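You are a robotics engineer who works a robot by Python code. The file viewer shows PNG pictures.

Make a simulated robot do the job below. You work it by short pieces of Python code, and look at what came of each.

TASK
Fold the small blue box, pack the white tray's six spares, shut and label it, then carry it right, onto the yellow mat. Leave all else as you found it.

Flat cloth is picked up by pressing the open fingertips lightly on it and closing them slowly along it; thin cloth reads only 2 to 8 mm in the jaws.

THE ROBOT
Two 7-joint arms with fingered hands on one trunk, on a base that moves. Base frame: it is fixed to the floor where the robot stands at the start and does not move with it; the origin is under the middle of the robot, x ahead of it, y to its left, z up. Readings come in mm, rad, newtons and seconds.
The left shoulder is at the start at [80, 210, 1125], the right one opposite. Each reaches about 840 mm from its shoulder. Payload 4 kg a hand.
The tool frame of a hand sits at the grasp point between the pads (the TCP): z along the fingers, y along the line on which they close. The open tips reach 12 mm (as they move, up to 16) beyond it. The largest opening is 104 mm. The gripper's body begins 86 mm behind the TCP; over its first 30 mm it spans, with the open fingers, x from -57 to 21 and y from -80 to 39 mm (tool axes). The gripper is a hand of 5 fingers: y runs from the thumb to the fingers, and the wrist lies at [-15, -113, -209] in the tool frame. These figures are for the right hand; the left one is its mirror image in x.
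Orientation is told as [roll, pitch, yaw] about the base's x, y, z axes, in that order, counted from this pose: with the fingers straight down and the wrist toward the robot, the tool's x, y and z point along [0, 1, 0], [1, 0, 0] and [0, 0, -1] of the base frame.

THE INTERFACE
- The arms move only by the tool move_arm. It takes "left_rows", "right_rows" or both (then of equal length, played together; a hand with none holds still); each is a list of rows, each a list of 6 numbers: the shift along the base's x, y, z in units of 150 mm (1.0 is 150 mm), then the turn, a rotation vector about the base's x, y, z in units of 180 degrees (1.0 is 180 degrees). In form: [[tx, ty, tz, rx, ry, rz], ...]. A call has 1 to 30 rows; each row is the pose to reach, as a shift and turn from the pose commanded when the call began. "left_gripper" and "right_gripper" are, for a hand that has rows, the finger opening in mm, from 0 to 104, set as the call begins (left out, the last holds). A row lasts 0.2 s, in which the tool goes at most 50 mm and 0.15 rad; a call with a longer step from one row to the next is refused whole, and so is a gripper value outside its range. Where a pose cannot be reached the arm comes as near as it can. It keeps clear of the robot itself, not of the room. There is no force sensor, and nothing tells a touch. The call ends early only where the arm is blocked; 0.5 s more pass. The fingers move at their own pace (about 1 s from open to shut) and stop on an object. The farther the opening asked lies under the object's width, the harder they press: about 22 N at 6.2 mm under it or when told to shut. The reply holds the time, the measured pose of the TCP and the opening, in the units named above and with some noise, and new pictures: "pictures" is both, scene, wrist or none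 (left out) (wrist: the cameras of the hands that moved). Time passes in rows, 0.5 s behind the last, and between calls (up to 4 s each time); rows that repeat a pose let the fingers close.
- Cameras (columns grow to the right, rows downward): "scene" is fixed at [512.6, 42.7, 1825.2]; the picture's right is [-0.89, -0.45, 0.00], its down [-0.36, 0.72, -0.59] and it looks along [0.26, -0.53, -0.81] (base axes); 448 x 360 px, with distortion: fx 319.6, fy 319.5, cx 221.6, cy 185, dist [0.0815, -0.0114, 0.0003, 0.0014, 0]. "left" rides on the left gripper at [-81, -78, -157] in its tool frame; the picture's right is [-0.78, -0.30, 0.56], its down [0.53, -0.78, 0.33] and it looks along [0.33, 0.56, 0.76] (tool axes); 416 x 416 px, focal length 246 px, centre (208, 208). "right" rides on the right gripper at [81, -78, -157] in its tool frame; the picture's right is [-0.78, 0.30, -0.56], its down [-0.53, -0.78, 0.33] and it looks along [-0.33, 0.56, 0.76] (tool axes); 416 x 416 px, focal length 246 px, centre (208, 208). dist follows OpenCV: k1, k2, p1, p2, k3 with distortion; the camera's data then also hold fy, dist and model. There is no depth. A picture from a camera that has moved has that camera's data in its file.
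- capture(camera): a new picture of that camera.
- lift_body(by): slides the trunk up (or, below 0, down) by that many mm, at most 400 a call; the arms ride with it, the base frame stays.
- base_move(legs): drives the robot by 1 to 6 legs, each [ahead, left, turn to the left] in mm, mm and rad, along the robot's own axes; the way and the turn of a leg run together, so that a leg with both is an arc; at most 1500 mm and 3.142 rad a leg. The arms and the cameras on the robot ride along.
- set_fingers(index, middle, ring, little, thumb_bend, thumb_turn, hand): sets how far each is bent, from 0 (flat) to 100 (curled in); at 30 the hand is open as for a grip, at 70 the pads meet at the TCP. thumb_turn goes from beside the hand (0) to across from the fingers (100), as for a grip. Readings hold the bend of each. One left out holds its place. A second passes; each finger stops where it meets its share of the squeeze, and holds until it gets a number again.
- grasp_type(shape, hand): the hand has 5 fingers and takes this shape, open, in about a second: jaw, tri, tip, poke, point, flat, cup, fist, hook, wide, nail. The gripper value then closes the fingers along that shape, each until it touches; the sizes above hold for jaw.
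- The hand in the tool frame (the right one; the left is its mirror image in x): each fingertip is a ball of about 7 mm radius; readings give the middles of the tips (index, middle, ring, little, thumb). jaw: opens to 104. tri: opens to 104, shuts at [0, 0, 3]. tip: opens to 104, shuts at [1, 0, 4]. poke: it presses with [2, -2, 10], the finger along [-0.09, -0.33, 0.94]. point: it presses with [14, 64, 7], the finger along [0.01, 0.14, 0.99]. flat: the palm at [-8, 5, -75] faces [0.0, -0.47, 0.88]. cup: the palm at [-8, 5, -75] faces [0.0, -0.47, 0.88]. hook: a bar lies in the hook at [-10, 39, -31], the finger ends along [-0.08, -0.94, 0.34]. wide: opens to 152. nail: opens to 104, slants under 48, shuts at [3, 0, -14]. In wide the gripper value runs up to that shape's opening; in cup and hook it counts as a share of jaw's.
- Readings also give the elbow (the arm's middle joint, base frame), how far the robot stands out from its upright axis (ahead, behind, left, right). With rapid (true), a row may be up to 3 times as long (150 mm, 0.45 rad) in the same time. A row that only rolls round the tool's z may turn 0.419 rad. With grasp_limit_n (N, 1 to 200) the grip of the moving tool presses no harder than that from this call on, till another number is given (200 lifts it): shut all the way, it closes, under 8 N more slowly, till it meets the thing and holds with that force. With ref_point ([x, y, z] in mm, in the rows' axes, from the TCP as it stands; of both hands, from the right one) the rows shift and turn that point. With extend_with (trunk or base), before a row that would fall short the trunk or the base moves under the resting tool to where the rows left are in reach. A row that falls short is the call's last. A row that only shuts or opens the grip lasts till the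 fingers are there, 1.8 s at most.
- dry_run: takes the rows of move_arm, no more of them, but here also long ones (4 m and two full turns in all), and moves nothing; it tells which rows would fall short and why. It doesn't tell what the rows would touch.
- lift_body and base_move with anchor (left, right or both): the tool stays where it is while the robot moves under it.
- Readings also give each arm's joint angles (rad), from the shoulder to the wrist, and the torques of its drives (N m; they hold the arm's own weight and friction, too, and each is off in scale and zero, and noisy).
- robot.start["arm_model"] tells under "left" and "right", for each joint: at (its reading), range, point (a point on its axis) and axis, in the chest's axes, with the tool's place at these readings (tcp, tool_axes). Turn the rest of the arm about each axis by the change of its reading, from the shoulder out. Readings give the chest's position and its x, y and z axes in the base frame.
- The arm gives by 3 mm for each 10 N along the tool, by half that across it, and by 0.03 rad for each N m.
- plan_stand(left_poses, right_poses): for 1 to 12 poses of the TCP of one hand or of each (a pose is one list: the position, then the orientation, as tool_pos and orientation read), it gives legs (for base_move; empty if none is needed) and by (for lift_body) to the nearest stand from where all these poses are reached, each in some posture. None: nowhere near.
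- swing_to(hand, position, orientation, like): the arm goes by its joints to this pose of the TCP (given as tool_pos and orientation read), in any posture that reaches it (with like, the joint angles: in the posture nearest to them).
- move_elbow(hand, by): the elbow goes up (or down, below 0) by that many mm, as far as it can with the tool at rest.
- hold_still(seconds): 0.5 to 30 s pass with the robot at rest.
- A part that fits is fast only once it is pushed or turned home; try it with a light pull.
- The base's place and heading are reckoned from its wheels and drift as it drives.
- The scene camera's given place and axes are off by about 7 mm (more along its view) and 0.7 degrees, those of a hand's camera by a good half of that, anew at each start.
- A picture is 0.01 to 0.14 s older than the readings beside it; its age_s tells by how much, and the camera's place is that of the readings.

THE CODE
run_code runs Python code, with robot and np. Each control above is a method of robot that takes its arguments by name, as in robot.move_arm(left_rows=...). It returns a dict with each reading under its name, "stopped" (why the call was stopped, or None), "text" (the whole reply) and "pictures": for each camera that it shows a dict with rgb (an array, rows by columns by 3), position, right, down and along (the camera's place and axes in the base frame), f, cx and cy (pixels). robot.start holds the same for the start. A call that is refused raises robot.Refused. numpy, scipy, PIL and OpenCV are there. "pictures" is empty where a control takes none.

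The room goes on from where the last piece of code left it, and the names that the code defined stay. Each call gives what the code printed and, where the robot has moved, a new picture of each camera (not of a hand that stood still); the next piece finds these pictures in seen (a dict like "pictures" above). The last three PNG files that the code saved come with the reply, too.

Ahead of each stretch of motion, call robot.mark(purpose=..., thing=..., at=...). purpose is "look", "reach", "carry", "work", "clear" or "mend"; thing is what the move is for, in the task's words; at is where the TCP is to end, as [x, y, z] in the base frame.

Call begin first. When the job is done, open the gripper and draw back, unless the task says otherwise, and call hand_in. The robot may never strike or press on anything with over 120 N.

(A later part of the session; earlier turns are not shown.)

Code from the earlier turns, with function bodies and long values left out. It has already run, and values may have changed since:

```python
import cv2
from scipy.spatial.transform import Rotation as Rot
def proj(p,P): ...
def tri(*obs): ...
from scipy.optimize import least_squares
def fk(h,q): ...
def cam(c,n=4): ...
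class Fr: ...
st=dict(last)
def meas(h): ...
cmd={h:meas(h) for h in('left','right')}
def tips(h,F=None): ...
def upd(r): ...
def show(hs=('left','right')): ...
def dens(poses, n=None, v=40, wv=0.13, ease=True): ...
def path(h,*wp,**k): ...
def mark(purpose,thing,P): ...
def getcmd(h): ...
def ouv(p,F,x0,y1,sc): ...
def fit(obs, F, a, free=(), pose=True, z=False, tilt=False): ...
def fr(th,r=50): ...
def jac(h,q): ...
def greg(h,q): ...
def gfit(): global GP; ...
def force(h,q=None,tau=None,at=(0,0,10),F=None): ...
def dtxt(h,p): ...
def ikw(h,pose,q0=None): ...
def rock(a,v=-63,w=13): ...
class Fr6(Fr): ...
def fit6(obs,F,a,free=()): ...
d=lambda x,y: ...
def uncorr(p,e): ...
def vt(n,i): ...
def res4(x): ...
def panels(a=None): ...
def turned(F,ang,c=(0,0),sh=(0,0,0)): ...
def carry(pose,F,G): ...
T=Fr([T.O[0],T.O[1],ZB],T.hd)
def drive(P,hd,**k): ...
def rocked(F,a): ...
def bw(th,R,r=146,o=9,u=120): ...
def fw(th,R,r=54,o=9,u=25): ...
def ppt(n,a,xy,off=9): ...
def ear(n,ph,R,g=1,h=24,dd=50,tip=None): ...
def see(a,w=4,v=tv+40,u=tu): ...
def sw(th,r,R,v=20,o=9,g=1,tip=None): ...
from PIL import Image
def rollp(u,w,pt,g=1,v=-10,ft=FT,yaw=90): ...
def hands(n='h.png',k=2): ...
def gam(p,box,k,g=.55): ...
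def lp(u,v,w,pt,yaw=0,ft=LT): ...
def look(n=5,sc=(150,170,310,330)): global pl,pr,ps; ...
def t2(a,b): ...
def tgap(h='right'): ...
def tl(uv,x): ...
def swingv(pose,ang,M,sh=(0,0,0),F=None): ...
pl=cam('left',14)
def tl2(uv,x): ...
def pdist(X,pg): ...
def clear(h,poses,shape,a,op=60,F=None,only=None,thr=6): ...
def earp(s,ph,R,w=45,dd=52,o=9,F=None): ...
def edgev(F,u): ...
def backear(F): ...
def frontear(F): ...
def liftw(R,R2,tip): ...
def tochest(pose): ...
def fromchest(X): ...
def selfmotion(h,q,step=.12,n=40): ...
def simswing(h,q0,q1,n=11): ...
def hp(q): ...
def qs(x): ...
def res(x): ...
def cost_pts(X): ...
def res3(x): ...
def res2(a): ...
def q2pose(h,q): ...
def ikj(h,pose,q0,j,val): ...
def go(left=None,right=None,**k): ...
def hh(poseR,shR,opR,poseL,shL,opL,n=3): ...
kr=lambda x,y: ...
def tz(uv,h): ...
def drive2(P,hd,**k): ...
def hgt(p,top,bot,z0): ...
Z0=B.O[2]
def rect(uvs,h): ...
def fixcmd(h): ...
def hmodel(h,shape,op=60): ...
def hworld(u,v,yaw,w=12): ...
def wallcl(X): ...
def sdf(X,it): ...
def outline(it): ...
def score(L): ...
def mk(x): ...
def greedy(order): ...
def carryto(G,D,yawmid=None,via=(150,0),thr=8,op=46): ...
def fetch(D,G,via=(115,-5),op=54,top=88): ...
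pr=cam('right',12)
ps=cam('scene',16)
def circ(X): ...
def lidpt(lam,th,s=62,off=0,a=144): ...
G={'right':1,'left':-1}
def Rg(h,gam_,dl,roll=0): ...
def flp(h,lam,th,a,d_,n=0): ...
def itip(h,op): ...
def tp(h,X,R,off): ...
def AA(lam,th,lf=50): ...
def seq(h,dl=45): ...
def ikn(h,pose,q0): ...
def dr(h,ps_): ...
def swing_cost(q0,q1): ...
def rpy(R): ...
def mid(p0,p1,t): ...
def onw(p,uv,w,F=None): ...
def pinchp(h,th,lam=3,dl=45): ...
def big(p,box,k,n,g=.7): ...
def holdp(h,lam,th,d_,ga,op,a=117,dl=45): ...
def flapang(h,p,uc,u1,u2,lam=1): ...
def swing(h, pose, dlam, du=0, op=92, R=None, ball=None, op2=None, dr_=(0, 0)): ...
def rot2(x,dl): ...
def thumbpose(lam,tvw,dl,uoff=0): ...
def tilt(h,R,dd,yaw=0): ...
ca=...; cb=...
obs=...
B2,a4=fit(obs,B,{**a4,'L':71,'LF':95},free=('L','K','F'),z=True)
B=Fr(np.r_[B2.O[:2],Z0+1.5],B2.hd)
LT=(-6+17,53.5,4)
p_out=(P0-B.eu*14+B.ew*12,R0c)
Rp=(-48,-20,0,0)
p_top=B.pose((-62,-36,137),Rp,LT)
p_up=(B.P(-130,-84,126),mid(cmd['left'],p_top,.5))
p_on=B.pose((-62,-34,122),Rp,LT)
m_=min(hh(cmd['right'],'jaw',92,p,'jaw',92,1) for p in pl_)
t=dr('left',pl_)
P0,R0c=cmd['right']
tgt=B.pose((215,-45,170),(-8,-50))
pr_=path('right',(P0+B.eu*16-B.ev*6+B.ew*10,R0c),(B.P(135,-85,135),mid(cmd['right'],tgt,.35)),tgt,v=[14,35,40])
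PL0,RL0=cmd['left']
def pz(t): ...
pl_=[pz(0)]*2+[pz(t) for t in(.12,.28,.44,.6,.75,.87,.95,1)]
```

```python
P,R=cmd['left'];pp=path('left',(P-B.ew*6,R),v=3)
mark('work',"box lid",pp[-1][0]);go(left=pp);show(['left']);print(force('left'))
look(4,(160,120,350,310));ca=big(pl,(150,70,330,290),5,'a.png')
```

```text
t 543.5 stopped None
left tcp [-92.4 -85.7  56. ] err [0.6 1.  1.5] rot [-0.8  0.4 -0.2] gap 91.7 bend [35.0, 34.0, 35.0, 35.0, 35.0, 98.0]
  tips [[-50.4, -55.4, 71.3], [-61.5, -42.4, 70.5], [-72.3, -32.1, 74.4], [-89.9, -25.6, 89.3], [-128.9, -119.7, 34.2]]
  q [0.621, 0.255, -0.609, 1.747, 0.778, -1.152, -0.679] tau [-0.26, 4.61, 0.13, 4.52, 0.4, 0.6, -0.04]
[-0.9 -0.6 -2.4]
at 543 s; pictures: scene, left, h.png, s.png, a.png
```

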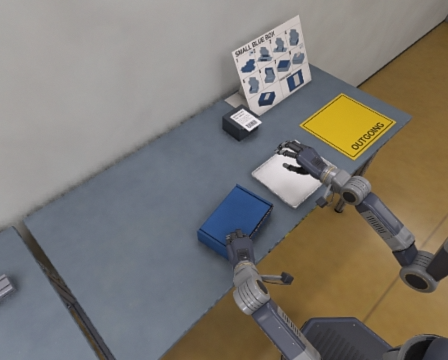

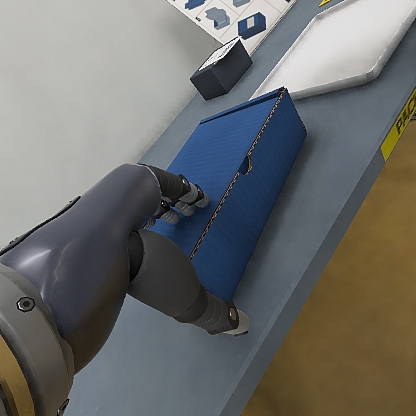

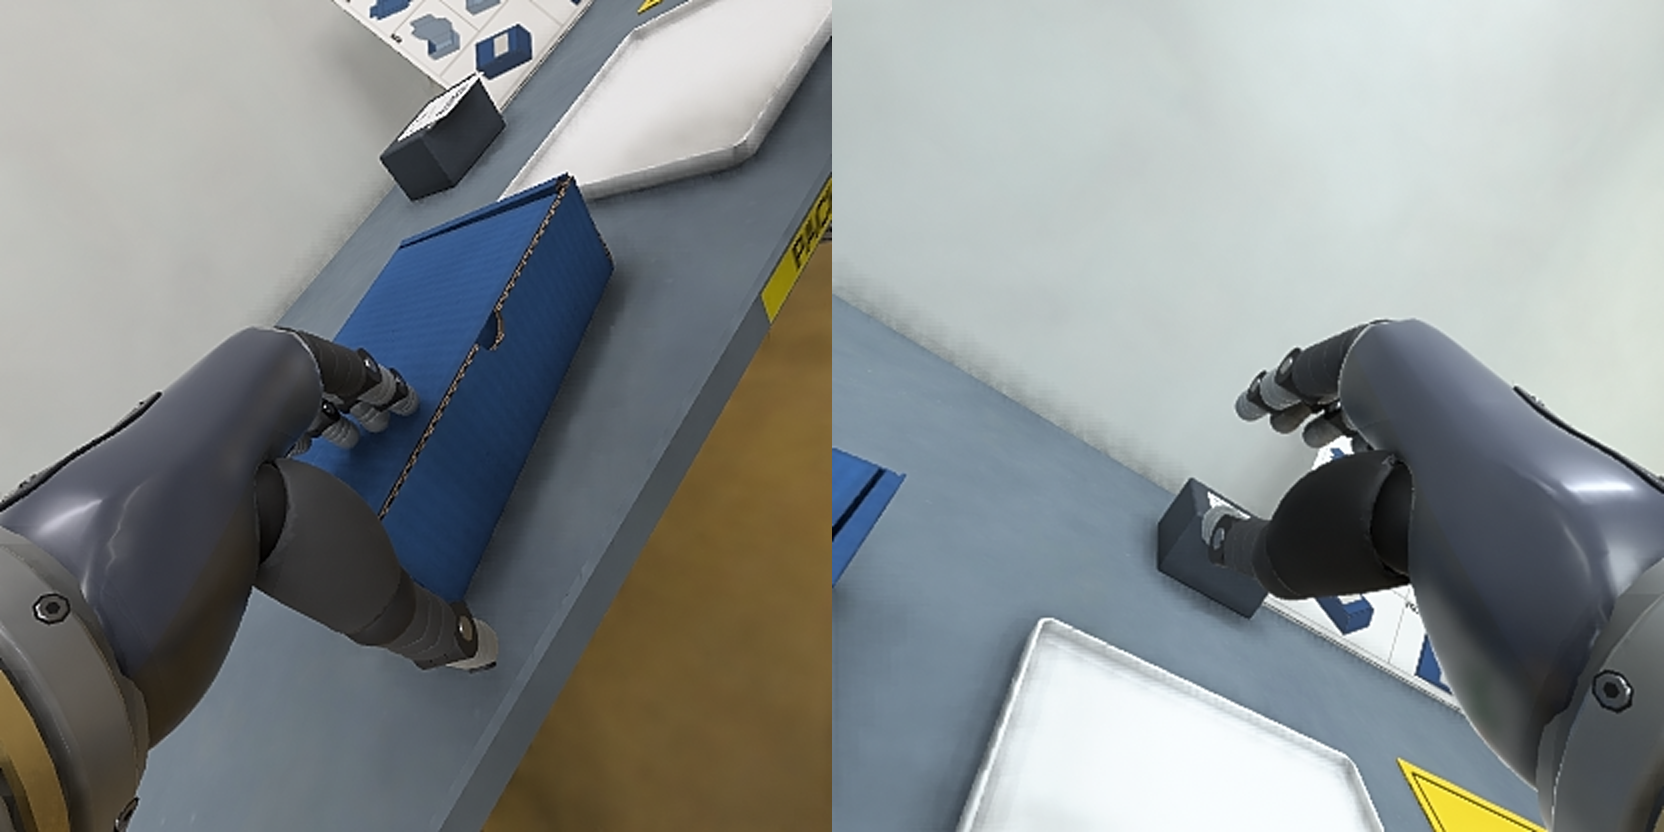

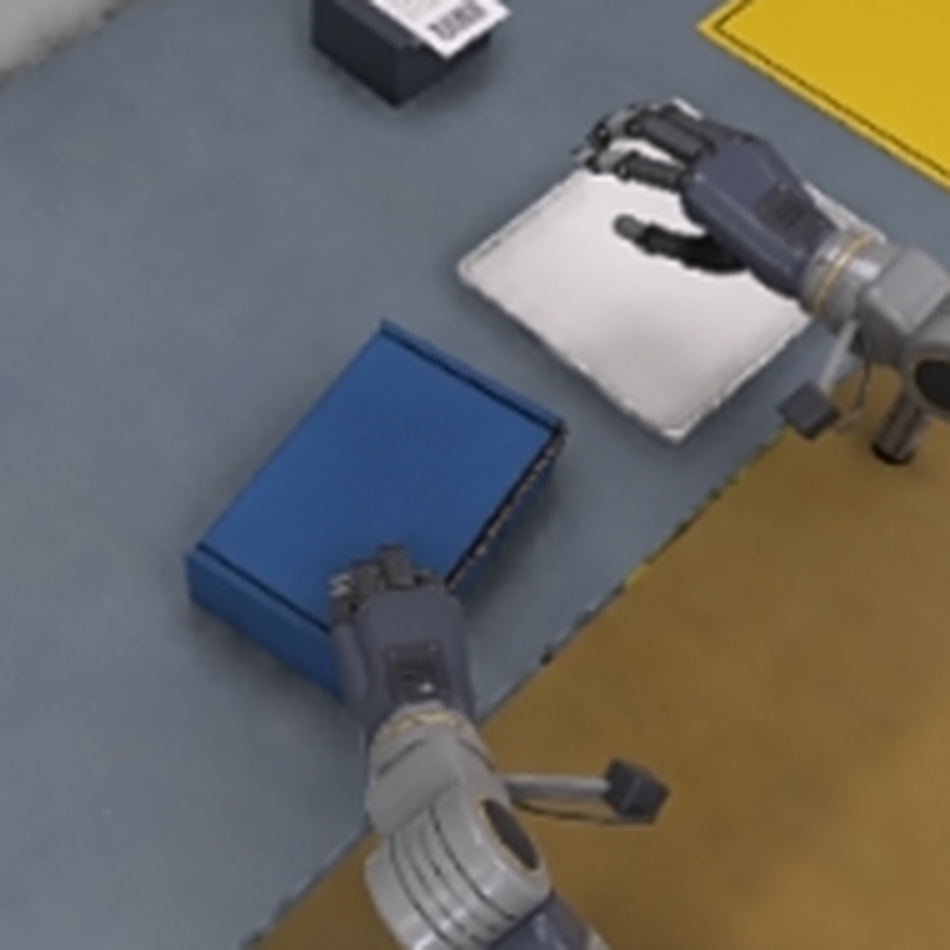

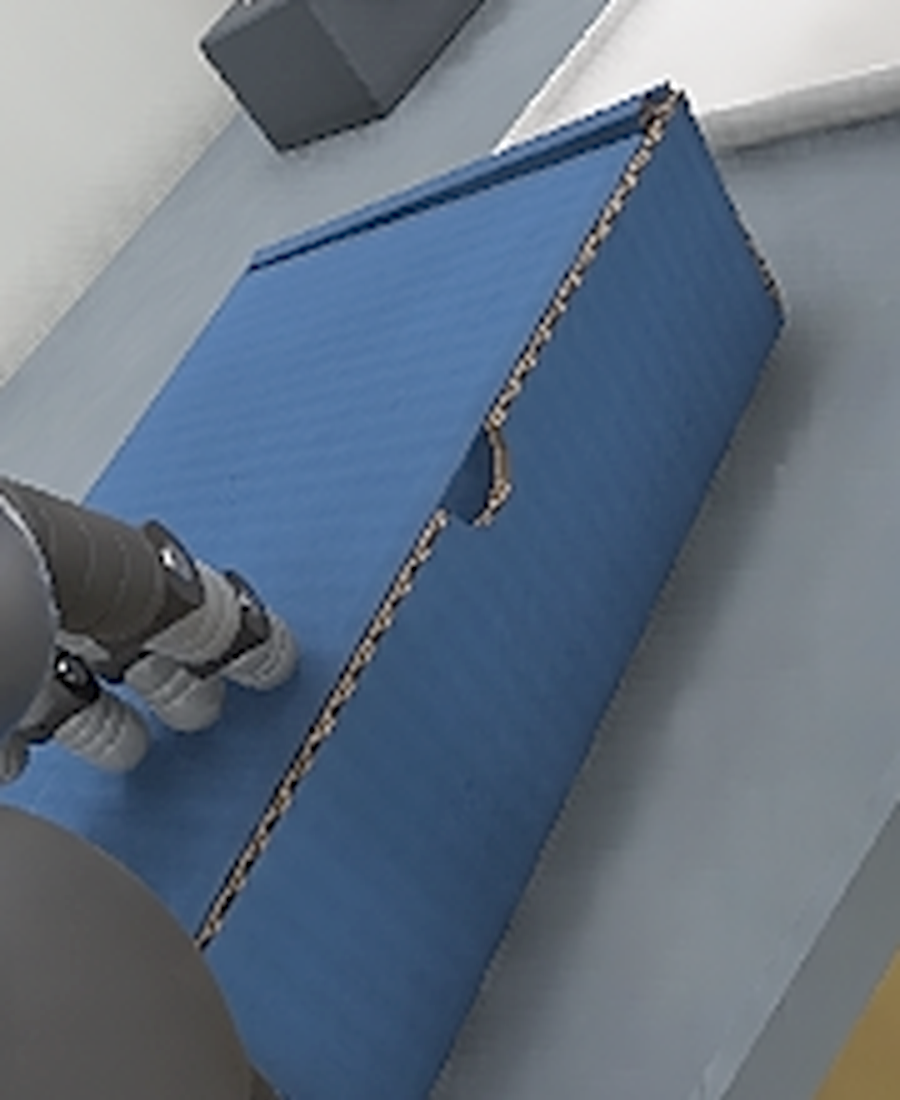

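```python
mark('reach',"label",cmd['right'][0])
r=upd(robot.lift_body(by=-120,anchor='both'));print(r['stopped'],st['chest position'])
for h in cmd: cmd[h]=(getcmd(h)[0],cmd[h][1]) if False else cmd[h]
show()
for h in cmd:
    g=getcmd(h);print(h,(B.loc(g[0])-B.loc(cmd[h][0])).round(1),np.degrees(Rot.from_matrix(g[1]@cmd[h][1].T).as_rotvec()).round(1))
for pt in(-55,-60):
    p=T.pose((508,292,74),(0,pt));x,e=ikn('right',p,np.array([0,1.,0,1,0,-.5,0]));print(pt,x.round(2),e,'wrist',T.loc(p[0]+p[1]@[-15,-113,-209]).round(0),'elbow',T.loc(fromchest(fk('right',x)[2][3])).round(0),dr('right',[T.pose((480,200,140),(0,pt)),p]))
look(4,(200,70,330,200))
```

```text
None [110.7, -323.8, 1082.4]
t 545.7 stopped None
left tcp [-94.1 -85.9  56.5] err [-1.1  0.8  2. ] rot [-0.8  0.4 -0.1] gap 91.2 bend [35.0, 34.0, 35.0, 35.0, 35.0, 98.0]
  tips [[-52.1, -55.5, 71.8], [-63.2, -42.5, 71.0], [-74.0, -32.3, 74.9], [-91.7, -25.7, 89.8], [-130.5, -119.9, 34.7]]
  q [0.576, 0.546, -0.586, 1.897, 0.819, -1.393, -0.342] tau [0.82, 6.04, 0.97, 3.19, 0.05, 0.45, -0.05]
right tcp [214.6 -45.1 170.7] err [-0.4 -0.1  0.7] rot [0.4 0.3 0.1] gap 41.6 bend [37.0, 35.0, 35.0, 36.0, 72.0, 100.0]
  tips [[212.6, -8.7, 205.2], [230.1, -9.7, 208.1], [246.8, -15.0, 211.6], [260.5, -31.2, 220.0], [213.5, -47.2, 162.8]]
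  q [-0.374, 0.459, 0.403, 2.009, -0.028, -0.92, -0.152] tau [-0.19, 9.26, -2.38, 2.47, 0.39, 1.6, 0.12]
left [-0.5  0.7  0.4] [-0.5  0.5 -0.6]
right [-0.4 -0.5 -0.2] [1.2 0.7 0.3]
-55 [ 0.38  1.1  -0.6   0.46  0.03  0.14  0.5 ] 0.00733587710806935 wrist [523.  56. 101.] elbow [ 513. -245.  110.] every row is in reach
-60 [ 0.32  1.07 -0.39  0.4  -0.1   0.28  0.44] 0.00541266679726823 wrist [523.  55.  81.] elbow [ 495. -245.  100.] every row is in reach
at 546 s; pictures: scene, h.png, s.png
```

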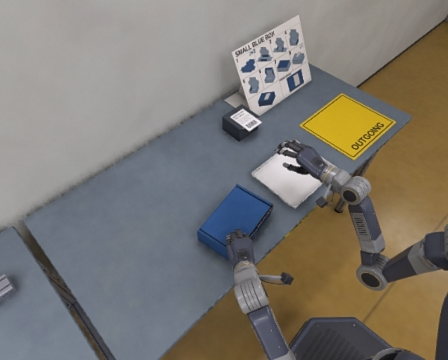

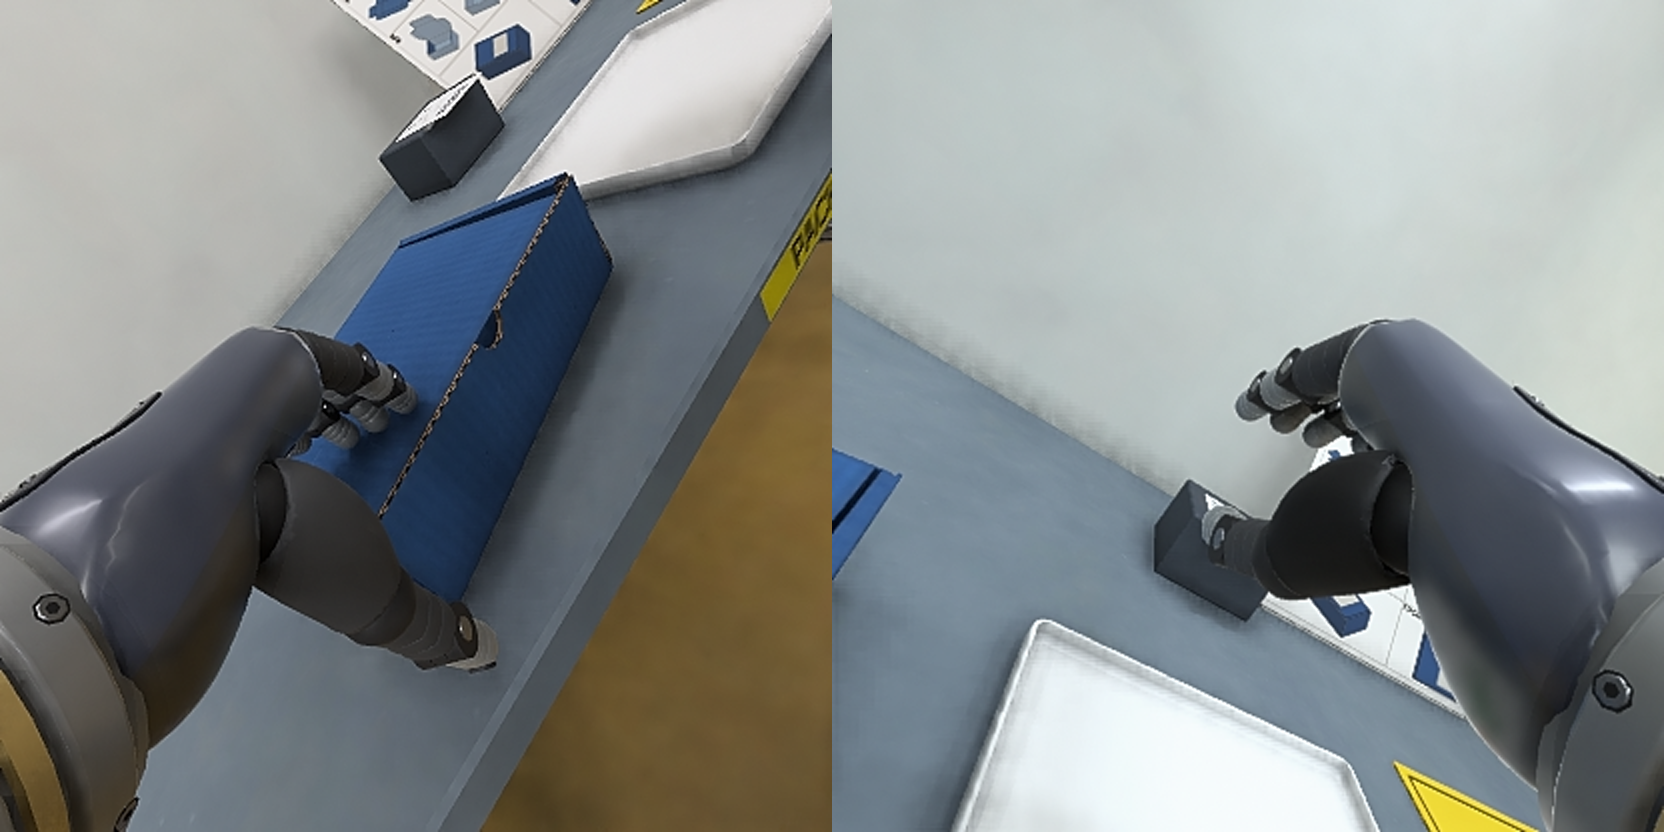

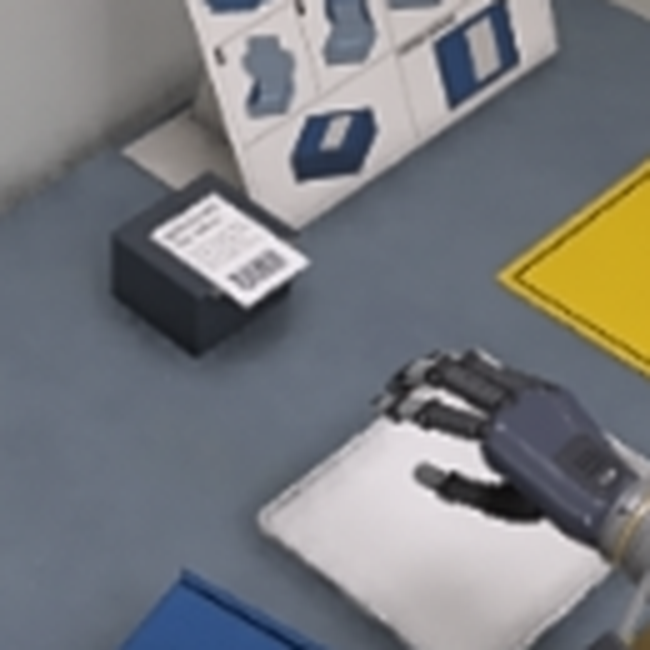

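```python
for yw,pt,ln in[(-30,0,0),(-45,0,0),(-60,0,0),(-45,5,0),(-60,-10,0),(-70,-15,0)]:
    o=[]
    for v_ in(45,-45):
        p=B.pose((20,v_,76),(yw,pt,ln),(11,12,4));x=np.array(st['left_joint angles'])
        for p_ in path('left',p): x,e=ikn('left',p_,x)
        o.append((x.round(2).tolist(),round(e,1),dr('left',[p])[:20]))
    print(yw,pt,o)
```

```text
-30 0 [([0.02, 1.17, -0.62, 1.09, 0.53, -1.45, 0.2], np.float64(0.0), 'every row is in reac'), ([0.05, 1.01, -0.66, 1.5, 0.46, -1.66, 0.36], np.float64(0.0), 'every row is in reac')]
-45 0 [([0.07, 1.2, -0.62, 1.04, 0.73, -1.42, -0.1], np.float64(0.0), 'every row is in reac'), ([0.12, 1.03, -0.66, 1.47, 0.66, -1.6, 0.09], np.float64(0.0), 'every row is in reac')]
-60 0 [([0.08, 1.24, -0.61, 0.92, 0.92, -1.42, -0.43], np.float64(0.0), 'every row is in reac'), ([0.16, 1.06, -0.65, 1.39, 0.86, -1.58, -0.19], np.float64(0.0), 'every row is in reac')]
-45 5 [([0.02, 1.27, -0.63, 0.92, 0.74, -1.47, -0.11], np.float64(0.0), 'every row is in reac'), ([0.09, 1.09, -0.66, 1.38, 0.69, -1.66, 0.09], np.float64(0.0), 'every row is in reac')]
-60 -10 [([0.16, 1.11, -0.58, 1.08, 0.95, -1.31, -0.46], np.float64(0.0), 'every row is in reac'), ([0.24, 0.93, -0.63, 1.52, 0.87, -1.44, -0.24], np.float64(0.0), 'every row is in reac')]
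-70 -15 [([0.18, 1.11, -0.53, 1.0, 1.13, -1.31, -0.73], np.float64(0.0), 'every row is in reac'), ([0.28, 0.91, -0.6, 1.46, 1.05, -1.4, -0.49], np.float64(0.0), 'every row is in reac')]
at 546 s; pictures: scene
```

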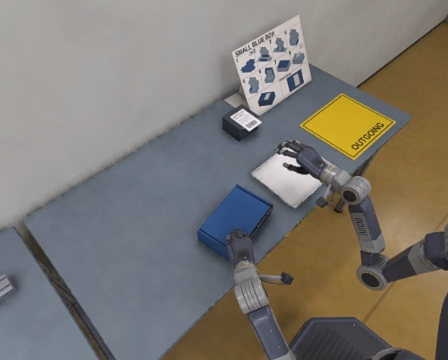

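```python
P,R=cmd['left'];wl=B.pose((-85,25,140),(-55,2),LT)
pl_=path('left',(P+B.ew*30,R),(P+B.ew*62+B.ev*30-B.eu*10,mid(cmd['left'],wl,.6)),wl,v=[18,30,30])
wr=T.pose((503,222,105),(3,-52));pr_=path('right',T.pose((450,130,150),(3,-50)),wr,v=[40,30])
print(len(pl_),len(pr_),clear('left',pl_[1:],'jaw',{**a4,'L':91,'LF':85,'LL':88,'LR':88},92,thr=8)[:3],dr('right',pr_),dr('left',pl_))
mark('reach',"label",wr[0]);go(left=pl_,right=pr_,rg=40);show()
look(5,(160,70,350,310))
```

```text
6 8 [] every row is in reach every row is in reach
t 548.3 stopped None
left tcp [-123.6  -14.   145.6] err [-1.2  0.6 -0.3] rot [-0.6  0.7 -0. ] gap 90.4 bend [35.0, 35.0, 35.0, 35.0, 35.0, 98.0]
  tips [[-76.5, 12.0, 140.3], [-86.3, 25.3, 139.7], [-94.4, 38.6, 143.4], [-105.9, 50.9, 160.5], [-167.7, -45.7, 144.3]]
  q [0.396, 1.232, -0.536, 1.285, 1.011, -1.759, -0.344] tau [0.33, 12.6, 2.58, 3.26, 0.44, 0.93, -0.07]
right tcp [384.4 116.3 101.8] err [ 1.2  0.4 -1.7] rot [ 0.6  0.2 -0.1] gap 40.3 bend [55.0, 55.0, 55.0, 54.0, 54.0, 100.0]
  tips [[381.4, 137.0, 120.0], [398.0, 134.6, 120.4], [414.7, 129.3, 122.3], [428.7, 119.4, 132.5], [382.4, 102.5, 79.2]]
  q [0.136, 0.831, 0.291, 1.052, 0.719, -0.494, -0.881] tau [0.03, 16.77, -2.22, 3.88, 0.72, 0.9, 0.11]
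at 548 s; pictures: scene, right, left, h.png, s.png
```

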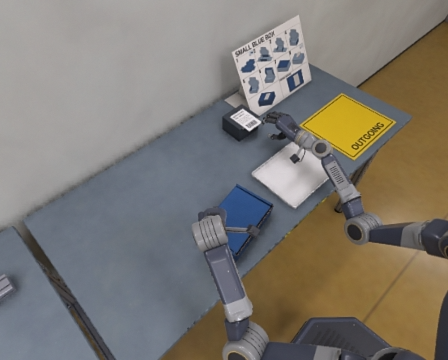

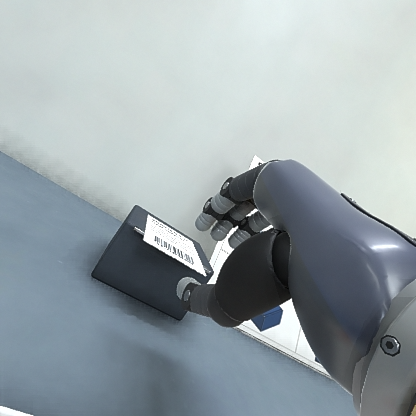

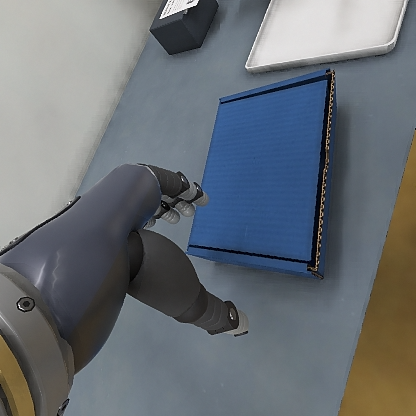

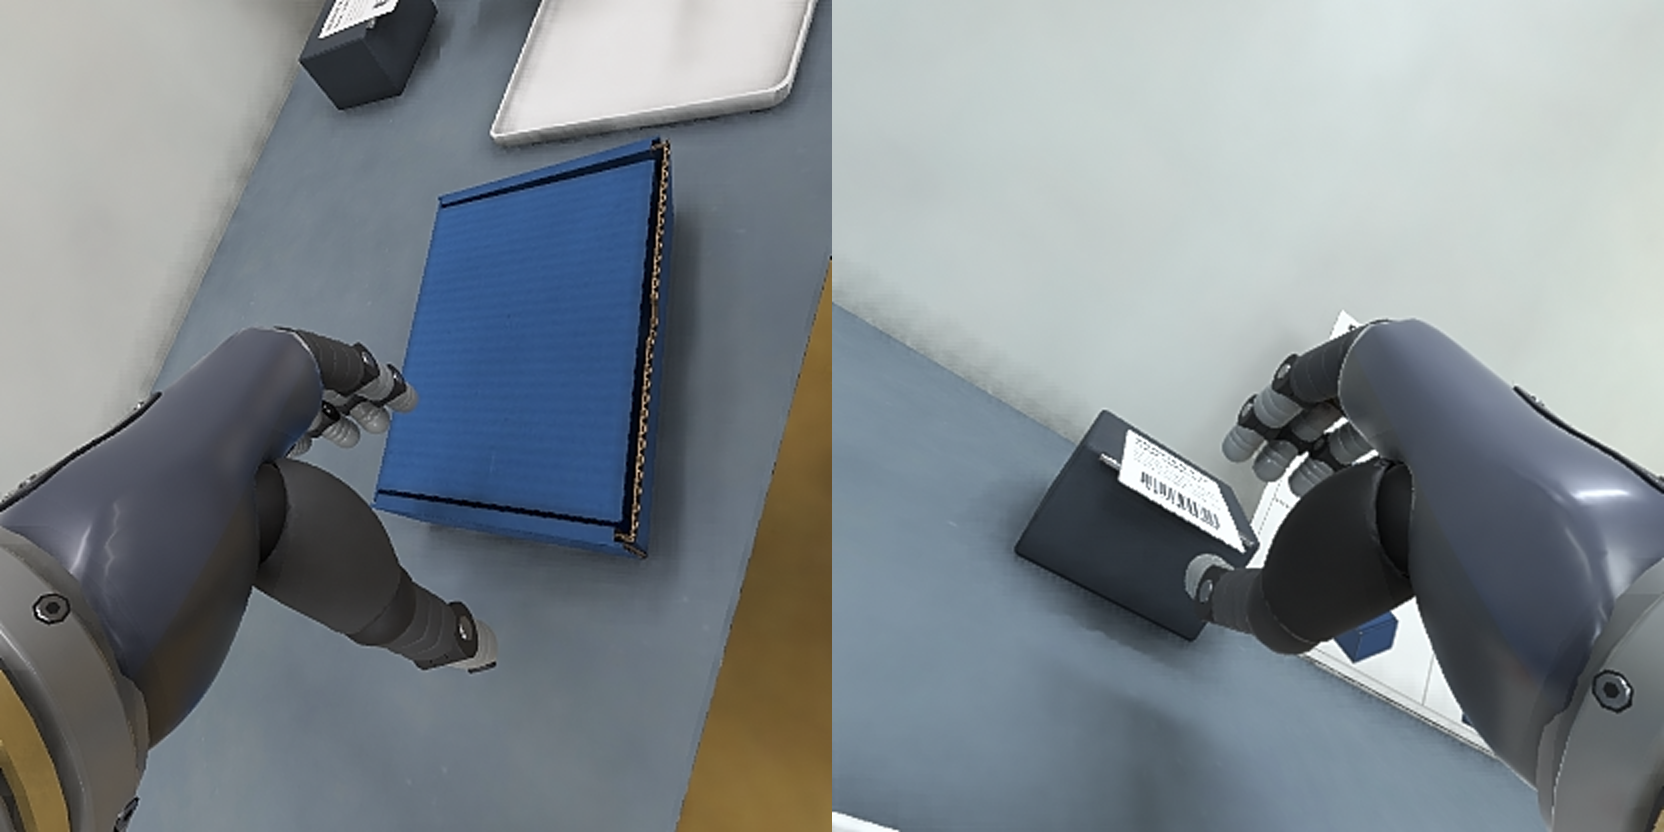

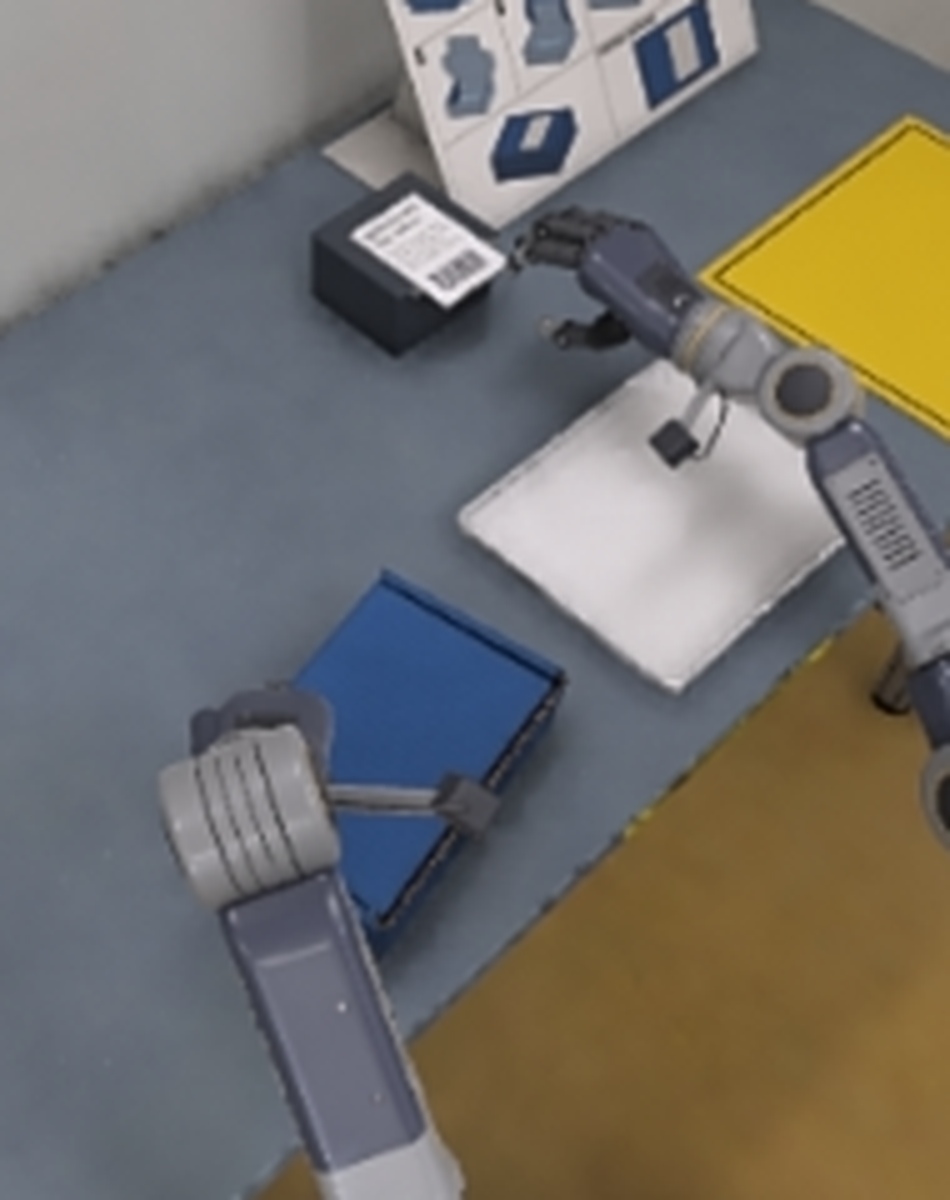

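```python
PRa,PSa,PLa=pr,ps,pl
cb=big(pr,(85,190,225,330),8,'b.png',.8);cs=big(ps,(212,96,272,146),18,'s.png',.9);ca=big(pl,(175,55,355,295),5,'a.png',.8)
```

```text
at 548 s; pictures: b.png, s.png, a.png
```

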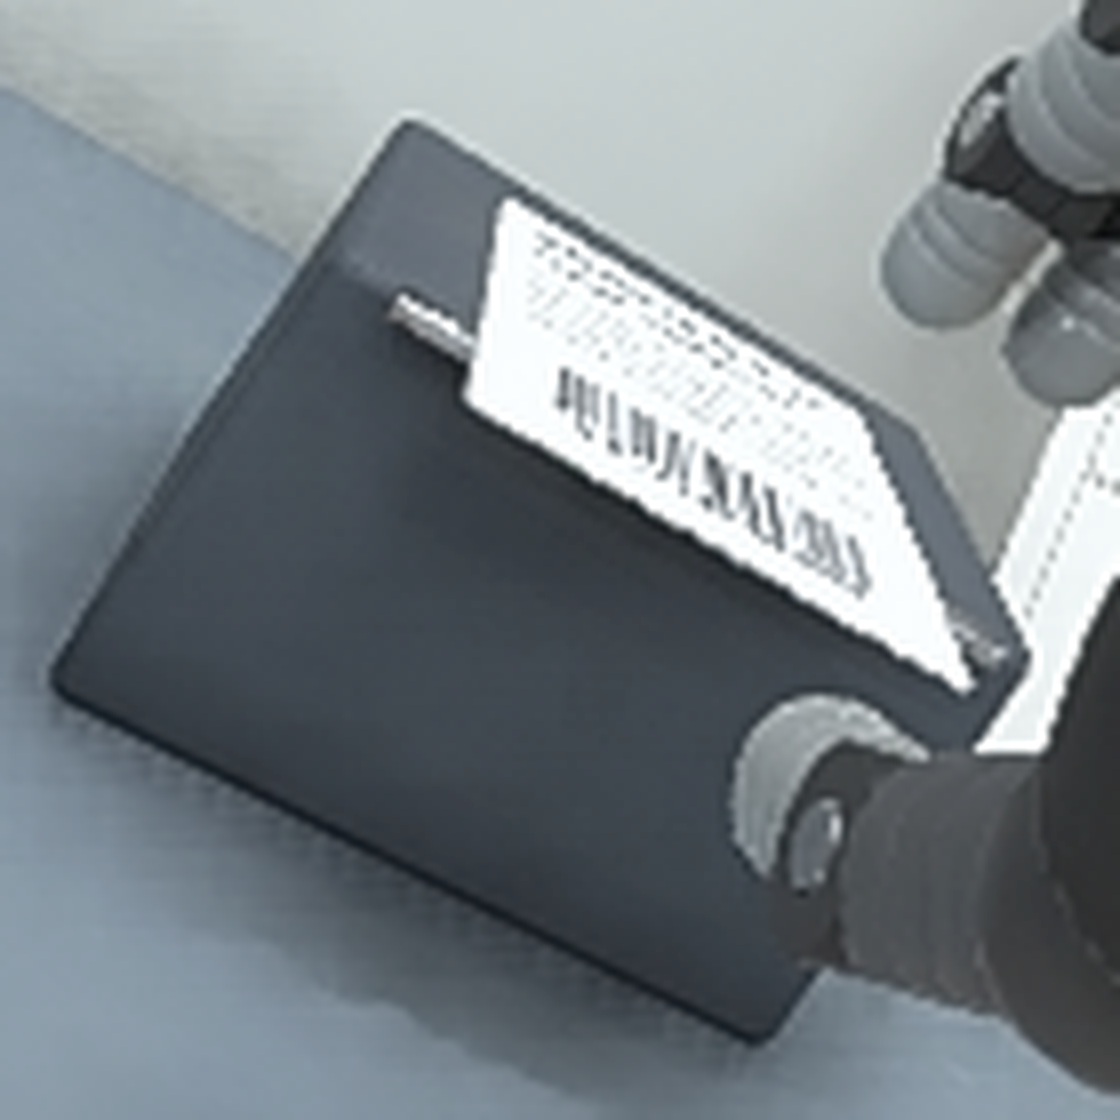

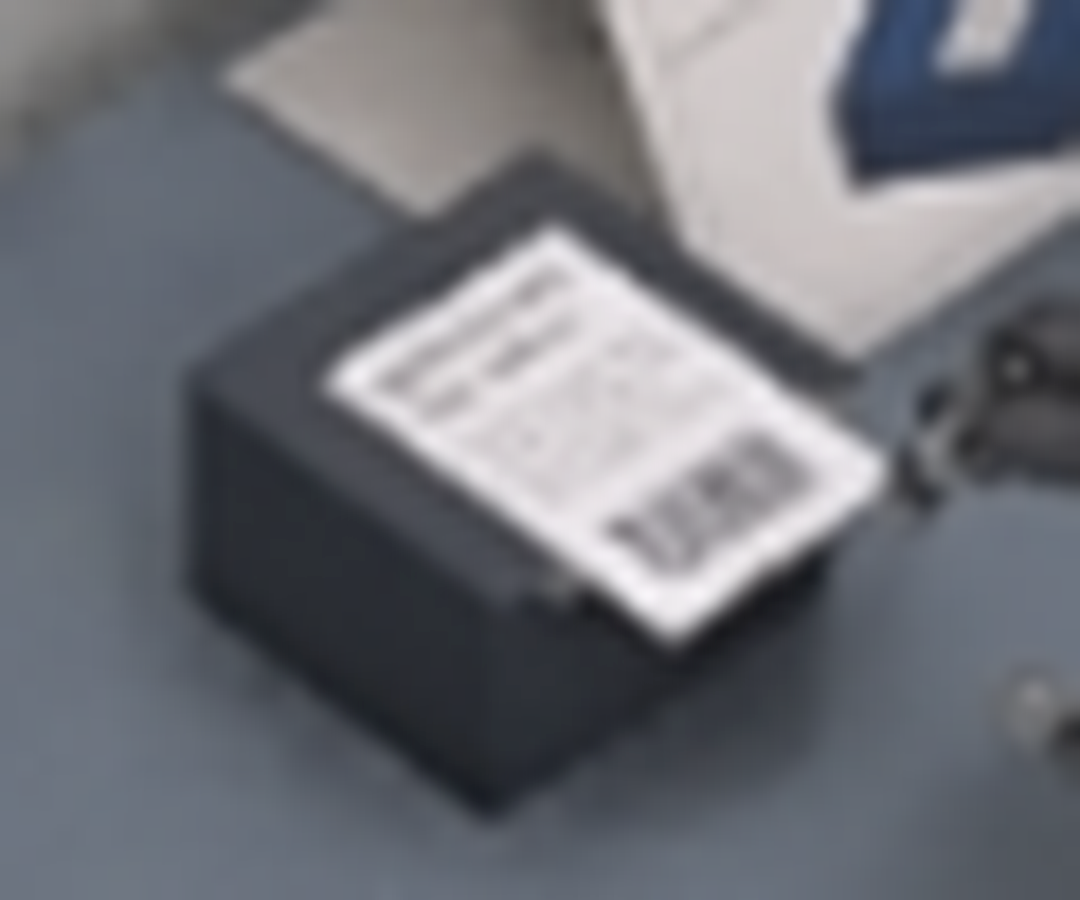

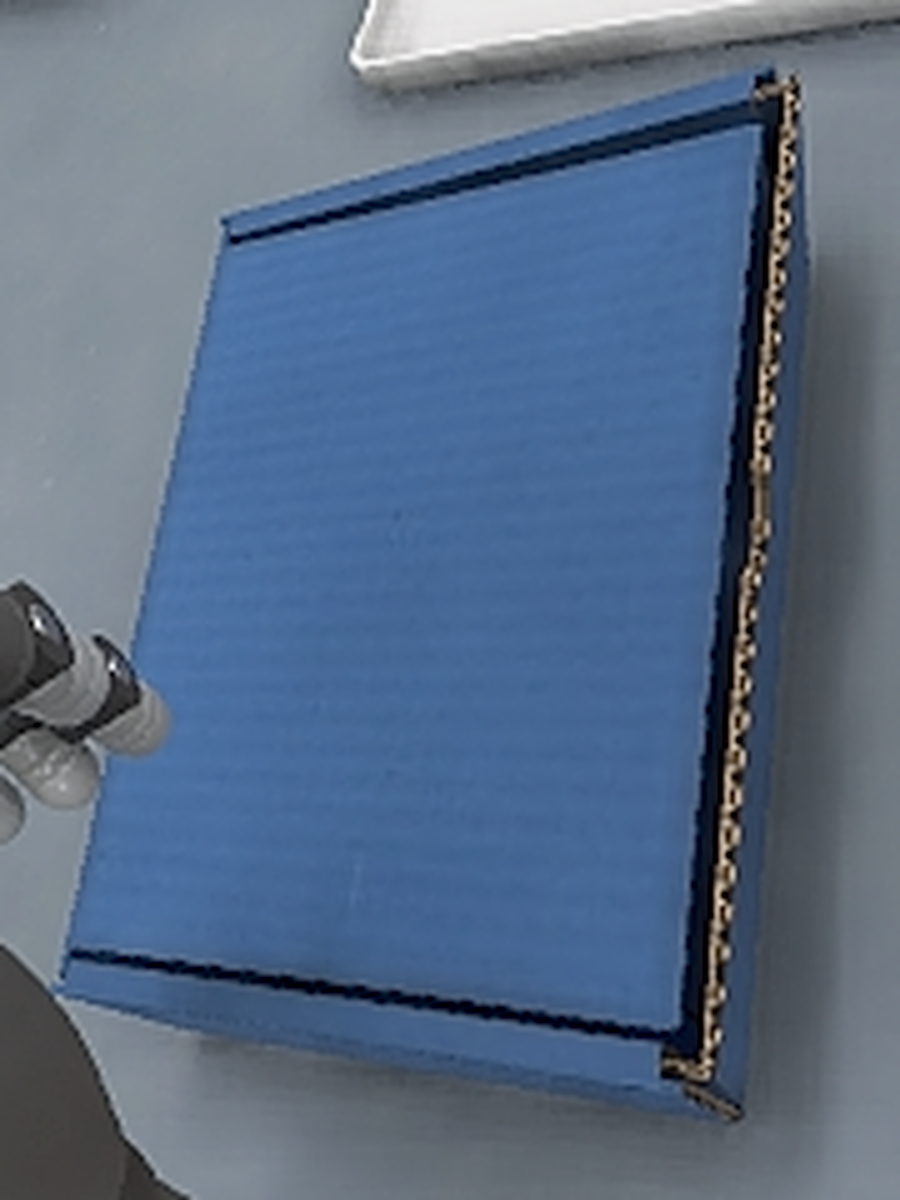

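```python
rp=[cb(465,402),cb(975,695),cb(858,412),cb(507,198)];sp=[cs(675,645),cs(893,470),cs(555,222),cs(320,383)]
for a_,b_ in zip(rp,sp):
    X,res=tri((pr,a_),(ps,b_));print(T.loc(X).round(1),res)
print('disp bottom',onw(pr,cb(52,685),-3,T),onw(pr,cb(765,1047),-3,T),onw(ps,cs(490,825),-3,T))
# rectangle fit from the right camera alone, for widths 75 and 77
for wd in(75,77):
    def f(x):
        Rm=Rot.from_euler('zx',x[3:5],degrees=True).as_matrix();c4=np.array([[-wd/2,0,0],[wd/2,0,0],[wd/2,x[5],0],[-wd/2,x[5],0]])@Rm.T+x[:3]
        return np.r_[np.concatenate([proj(pr,T.P(c_))[0]-uv for c_,uv in zip(c4,rp)]),x[4]*.3,(x[5]-114)*.1]
    r=least_squares(f,[508,280,74,0,0,114]);print(wd,r.x.round(1),r.fun.round(1))
obs=[(pl,'K',3,ca(62,988)),(pl,'K',2,ca(222,220)),(pl,'F',3,ca(706,1075)),(pl,'F',2,ca(792,82)),(pl,'L',3,ca(680,1030)),(pl,'L',2,ca(762,126)),(pl,'L',0,ca(72,950)),(pl,'L',1,ca(231,243)),(pl,'F',0,ca(740,1115))]
B2,a5=fit(obs,B,{**a4,'L':92,'LF':85,'LL':88,'LR':88},free=('L','K','F'),z=True)
print([B.loc(B2.P(x)).round(1).tolist() for x in panels(a5)['L']])
```

```text
[467.8 277.6  74.8] [0.8, 0.8]
[545.6 282.1  73.7] [0.3, 0.3]
[547.1 393.8  76.3] [0.5, 0.5]
[470.6 394.7  75. ] [1.2, 1.2]
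disp bottom [450.1 326.5  -3. ] [570.3 323.1  -3. ] [452.5 316.7  -3. ]
75 [506.2 278.4  75.   -1.3   0.5 114.8] [ 0.1 -0.1 -0.1  0.1 -0.   0.1 -0.  -0.1  0.2  0.1]
77 [508.2 284.7  73.2  -1.2   0.7 116.4] [ 0.2 -0.1 -0.1  0.1  0.1  0.2 -0.1 -0.2  0.2  0.2]
shift [-4.  -0.3  0.6 -0.3] T [144.9  34.5   2.1] 10.6 {'L': 88.9, 'K': 92.8, 'F': 86.2} res [ 0.3 -1.5  1.4  1.3 -0.2  0.9 -0.2 -1.2  0.1  0.6  0.3 -0.2 -0.3 -0.3 -1.4  1.3  0.1 -0.7]
[[-108.1, 71.3, 68.2], [100.8, 70.0, 68.2], [100.0, -73.8, 63.8], [-108.9, -72.6, 63.8]]
at 548 s; pictures: none, as the robot has not moved
```

```python
B=Fr(np.r_[B2.O[:2],Z0+1.5],B2.hd)
Rl=(-1.3,-55);pk=T.pose((506,292,77.8),Rl)
pr_=path('right',T.pose((505,258,84),(0,-54)),pk,v=[22,14]);print(len(pr_),dr('right',pr_))
mark('reach',"label",pk[0]);go(right=pr_)
e=T.loc(meas('right')[0])-T.loc(pk[0]);print(e.round(1),tips('right',T).round(1).tolist(),st['right_joint angles'])
pr=cam('right',4);cb=big(pr,(85,150,265,330),6,'b.png',.8)
```

```text
5 every row is in reach
[-0.   0.4 -0.6] [[500.5, 311.6, 96.4], [517.3, 311.2, 96.8], [534.5, 307.9, 98.6], [549.6, 299.2, 108.2], [505.7, 279.6, 53.9]] [0.164, 1.038, 0.251, 0.534, 1.553, -0.22, -1.758]
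at 550 s; pictures: scene, right, b.png
```

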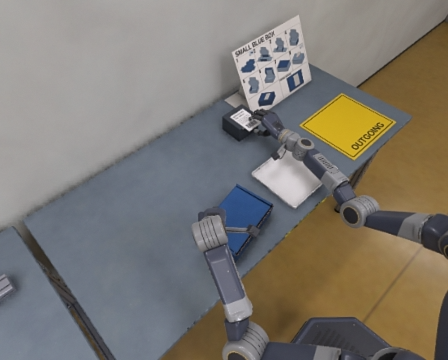

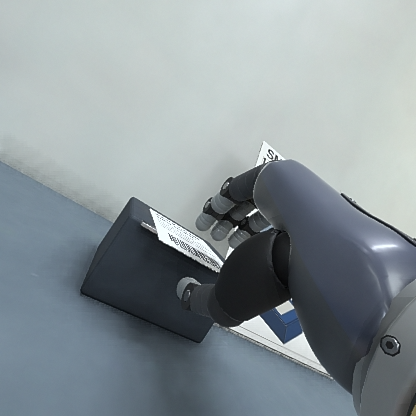

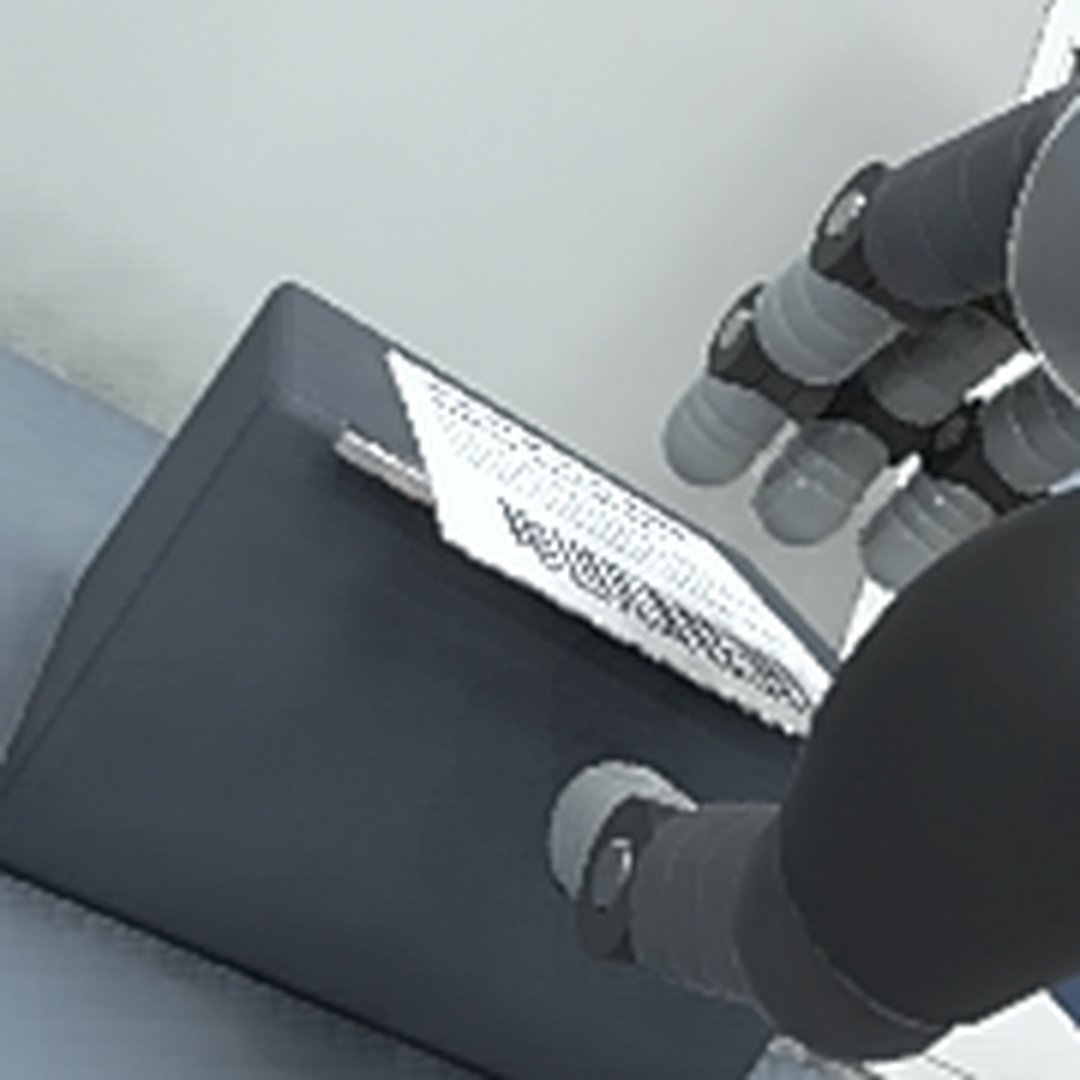

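```python
X,res=tri((PRa,rp[0]),(pr,cb(440,538)));X2,res2=tri((PRa,rp[3]),(pr,cb(386,350)));print(T.loc(X).round(1),res,T.loc(X2).round(1),res2)
def f(x):
    Rm=Rot.from_euler('z',x[3],degrees=True).as_matrix();c4=np.array([[-x[4]/2,0,0],[x[4]/2,0,0],[x[4]/2,x[5],0],[-x[4]/2,x[5],0]])@Rm.T+x[:3]
    return np.r_[np.concatenate([proj(PRa,T.P(c_))[0]-uv for c_,uv in zip(c4,rp)]),proj(pr,T.P(c4[0]))[0]-cb(440,538),proj(pr,T.P(c4[3]))[0]-cb(386,350),proj(pr,T.P(c4[2]))[0]-cb(716,545)]
r=least_squares(f,[506,279,75,0,75,115]);print(r.x.round(1),r.fun.round(1))
if abs(r.x[1]-279)<4 and abs(r.x[2]-75)<3:
    mark('reach',"label",pk[0]);go(right=[cmd['right']],rg=0);print(st['right_finger_gap'],tips('right',T).round(1).tolist(),force('right',F=T))
    pr=cam('right',4);cb=big(pr,(85,150,265,330),6,'b.png',.8);ps=cam('scene',4);cs=big(ps,(212,96,292,156),14,'s.png',.9)
```

```text
[470.9 293.2  70.4] [0.3, 0.3] [473.9 417.8  71.4] [0.0, 0.0]
[509.1 287.1  72.1  -1.7  78.8 123.2] [-0.3 -0.1  0.3  0.8 -0.1  0.7 -0.2  0.3  0.6 -1.1  0.3  0.3 -1.2  0.1]
at 550 s; pictures: none, as the robot has not moved
```

```python
for uv,s_ in((cb(440,538),sp[0]),(cb(386,350),sp[3]),(cb(716,545),sp[2])):
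    X,res=tri((pr,uv),(PSa,s_));print(T.loc(X).round(1),res)
ps=cam('scene',6);k=16;box=(226,100,286,150)
im=cv2.resize(ps['rgb'],None,fx=k,fy=k,interpolation=cv2.INTER_CUBIC);im=(255*(im/255.)**.7).astype(np.uint8)
for X in tips('right',T):
    uv=(proj(ps,T.P(X))[0]+.5)*k-.5;cv2.circle(im,(int(uv[0]),int(uv[1])),int(7/1150*320*k),(255,0,0),1)
Image.fromarray(im[box[1]*k:box[3]*k,box[0]*k:box[2]*k]).save('s.png')
```

```text
[467.3 277.9  73.6] [0.4, 0.4]
[470.  394.9  74. ] [0.2, 0.2]
[548.  395.   74.9] [0.9, 0.9]
at 550 s; pictures: s.png
```

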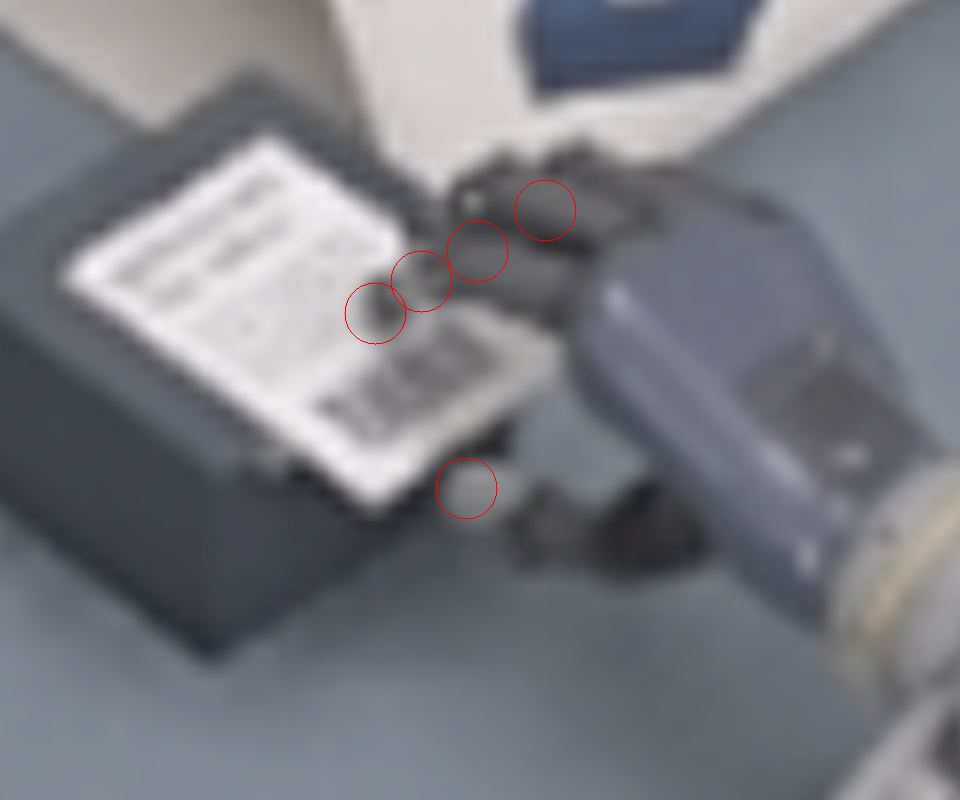

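```python
pk=T.pose((506,293,77.3),Rl);mark('reach',"label",pk[0]);go(right=[pk]*3,rg=0)
print(st['right_finger_gap'],st['right_bend'],tips('right',T).round(1).tolist(),force('right',F=T))
pr=cam('right',4);cb=big(pr,(85,150,265,330),6,'b.png',.8);ps=cam('scene',4);cs=big(ps,(212,96,292,156),14,'s.png',.9)
```

```text
18.2 [65.0, 65.0, 65.0, 63.0, 60.0, 100.0] [[501.3, 303.4, 85.3], [517.9, 303.1, 86.5], [534.7, 298.9, 86.6], [547.8, 292.2, 98.3], [505.8, 283.5, 59.9]] [ 0.  16.2 -1.9]
at 552 s; pictures: scene, right, b.png, s.png
```

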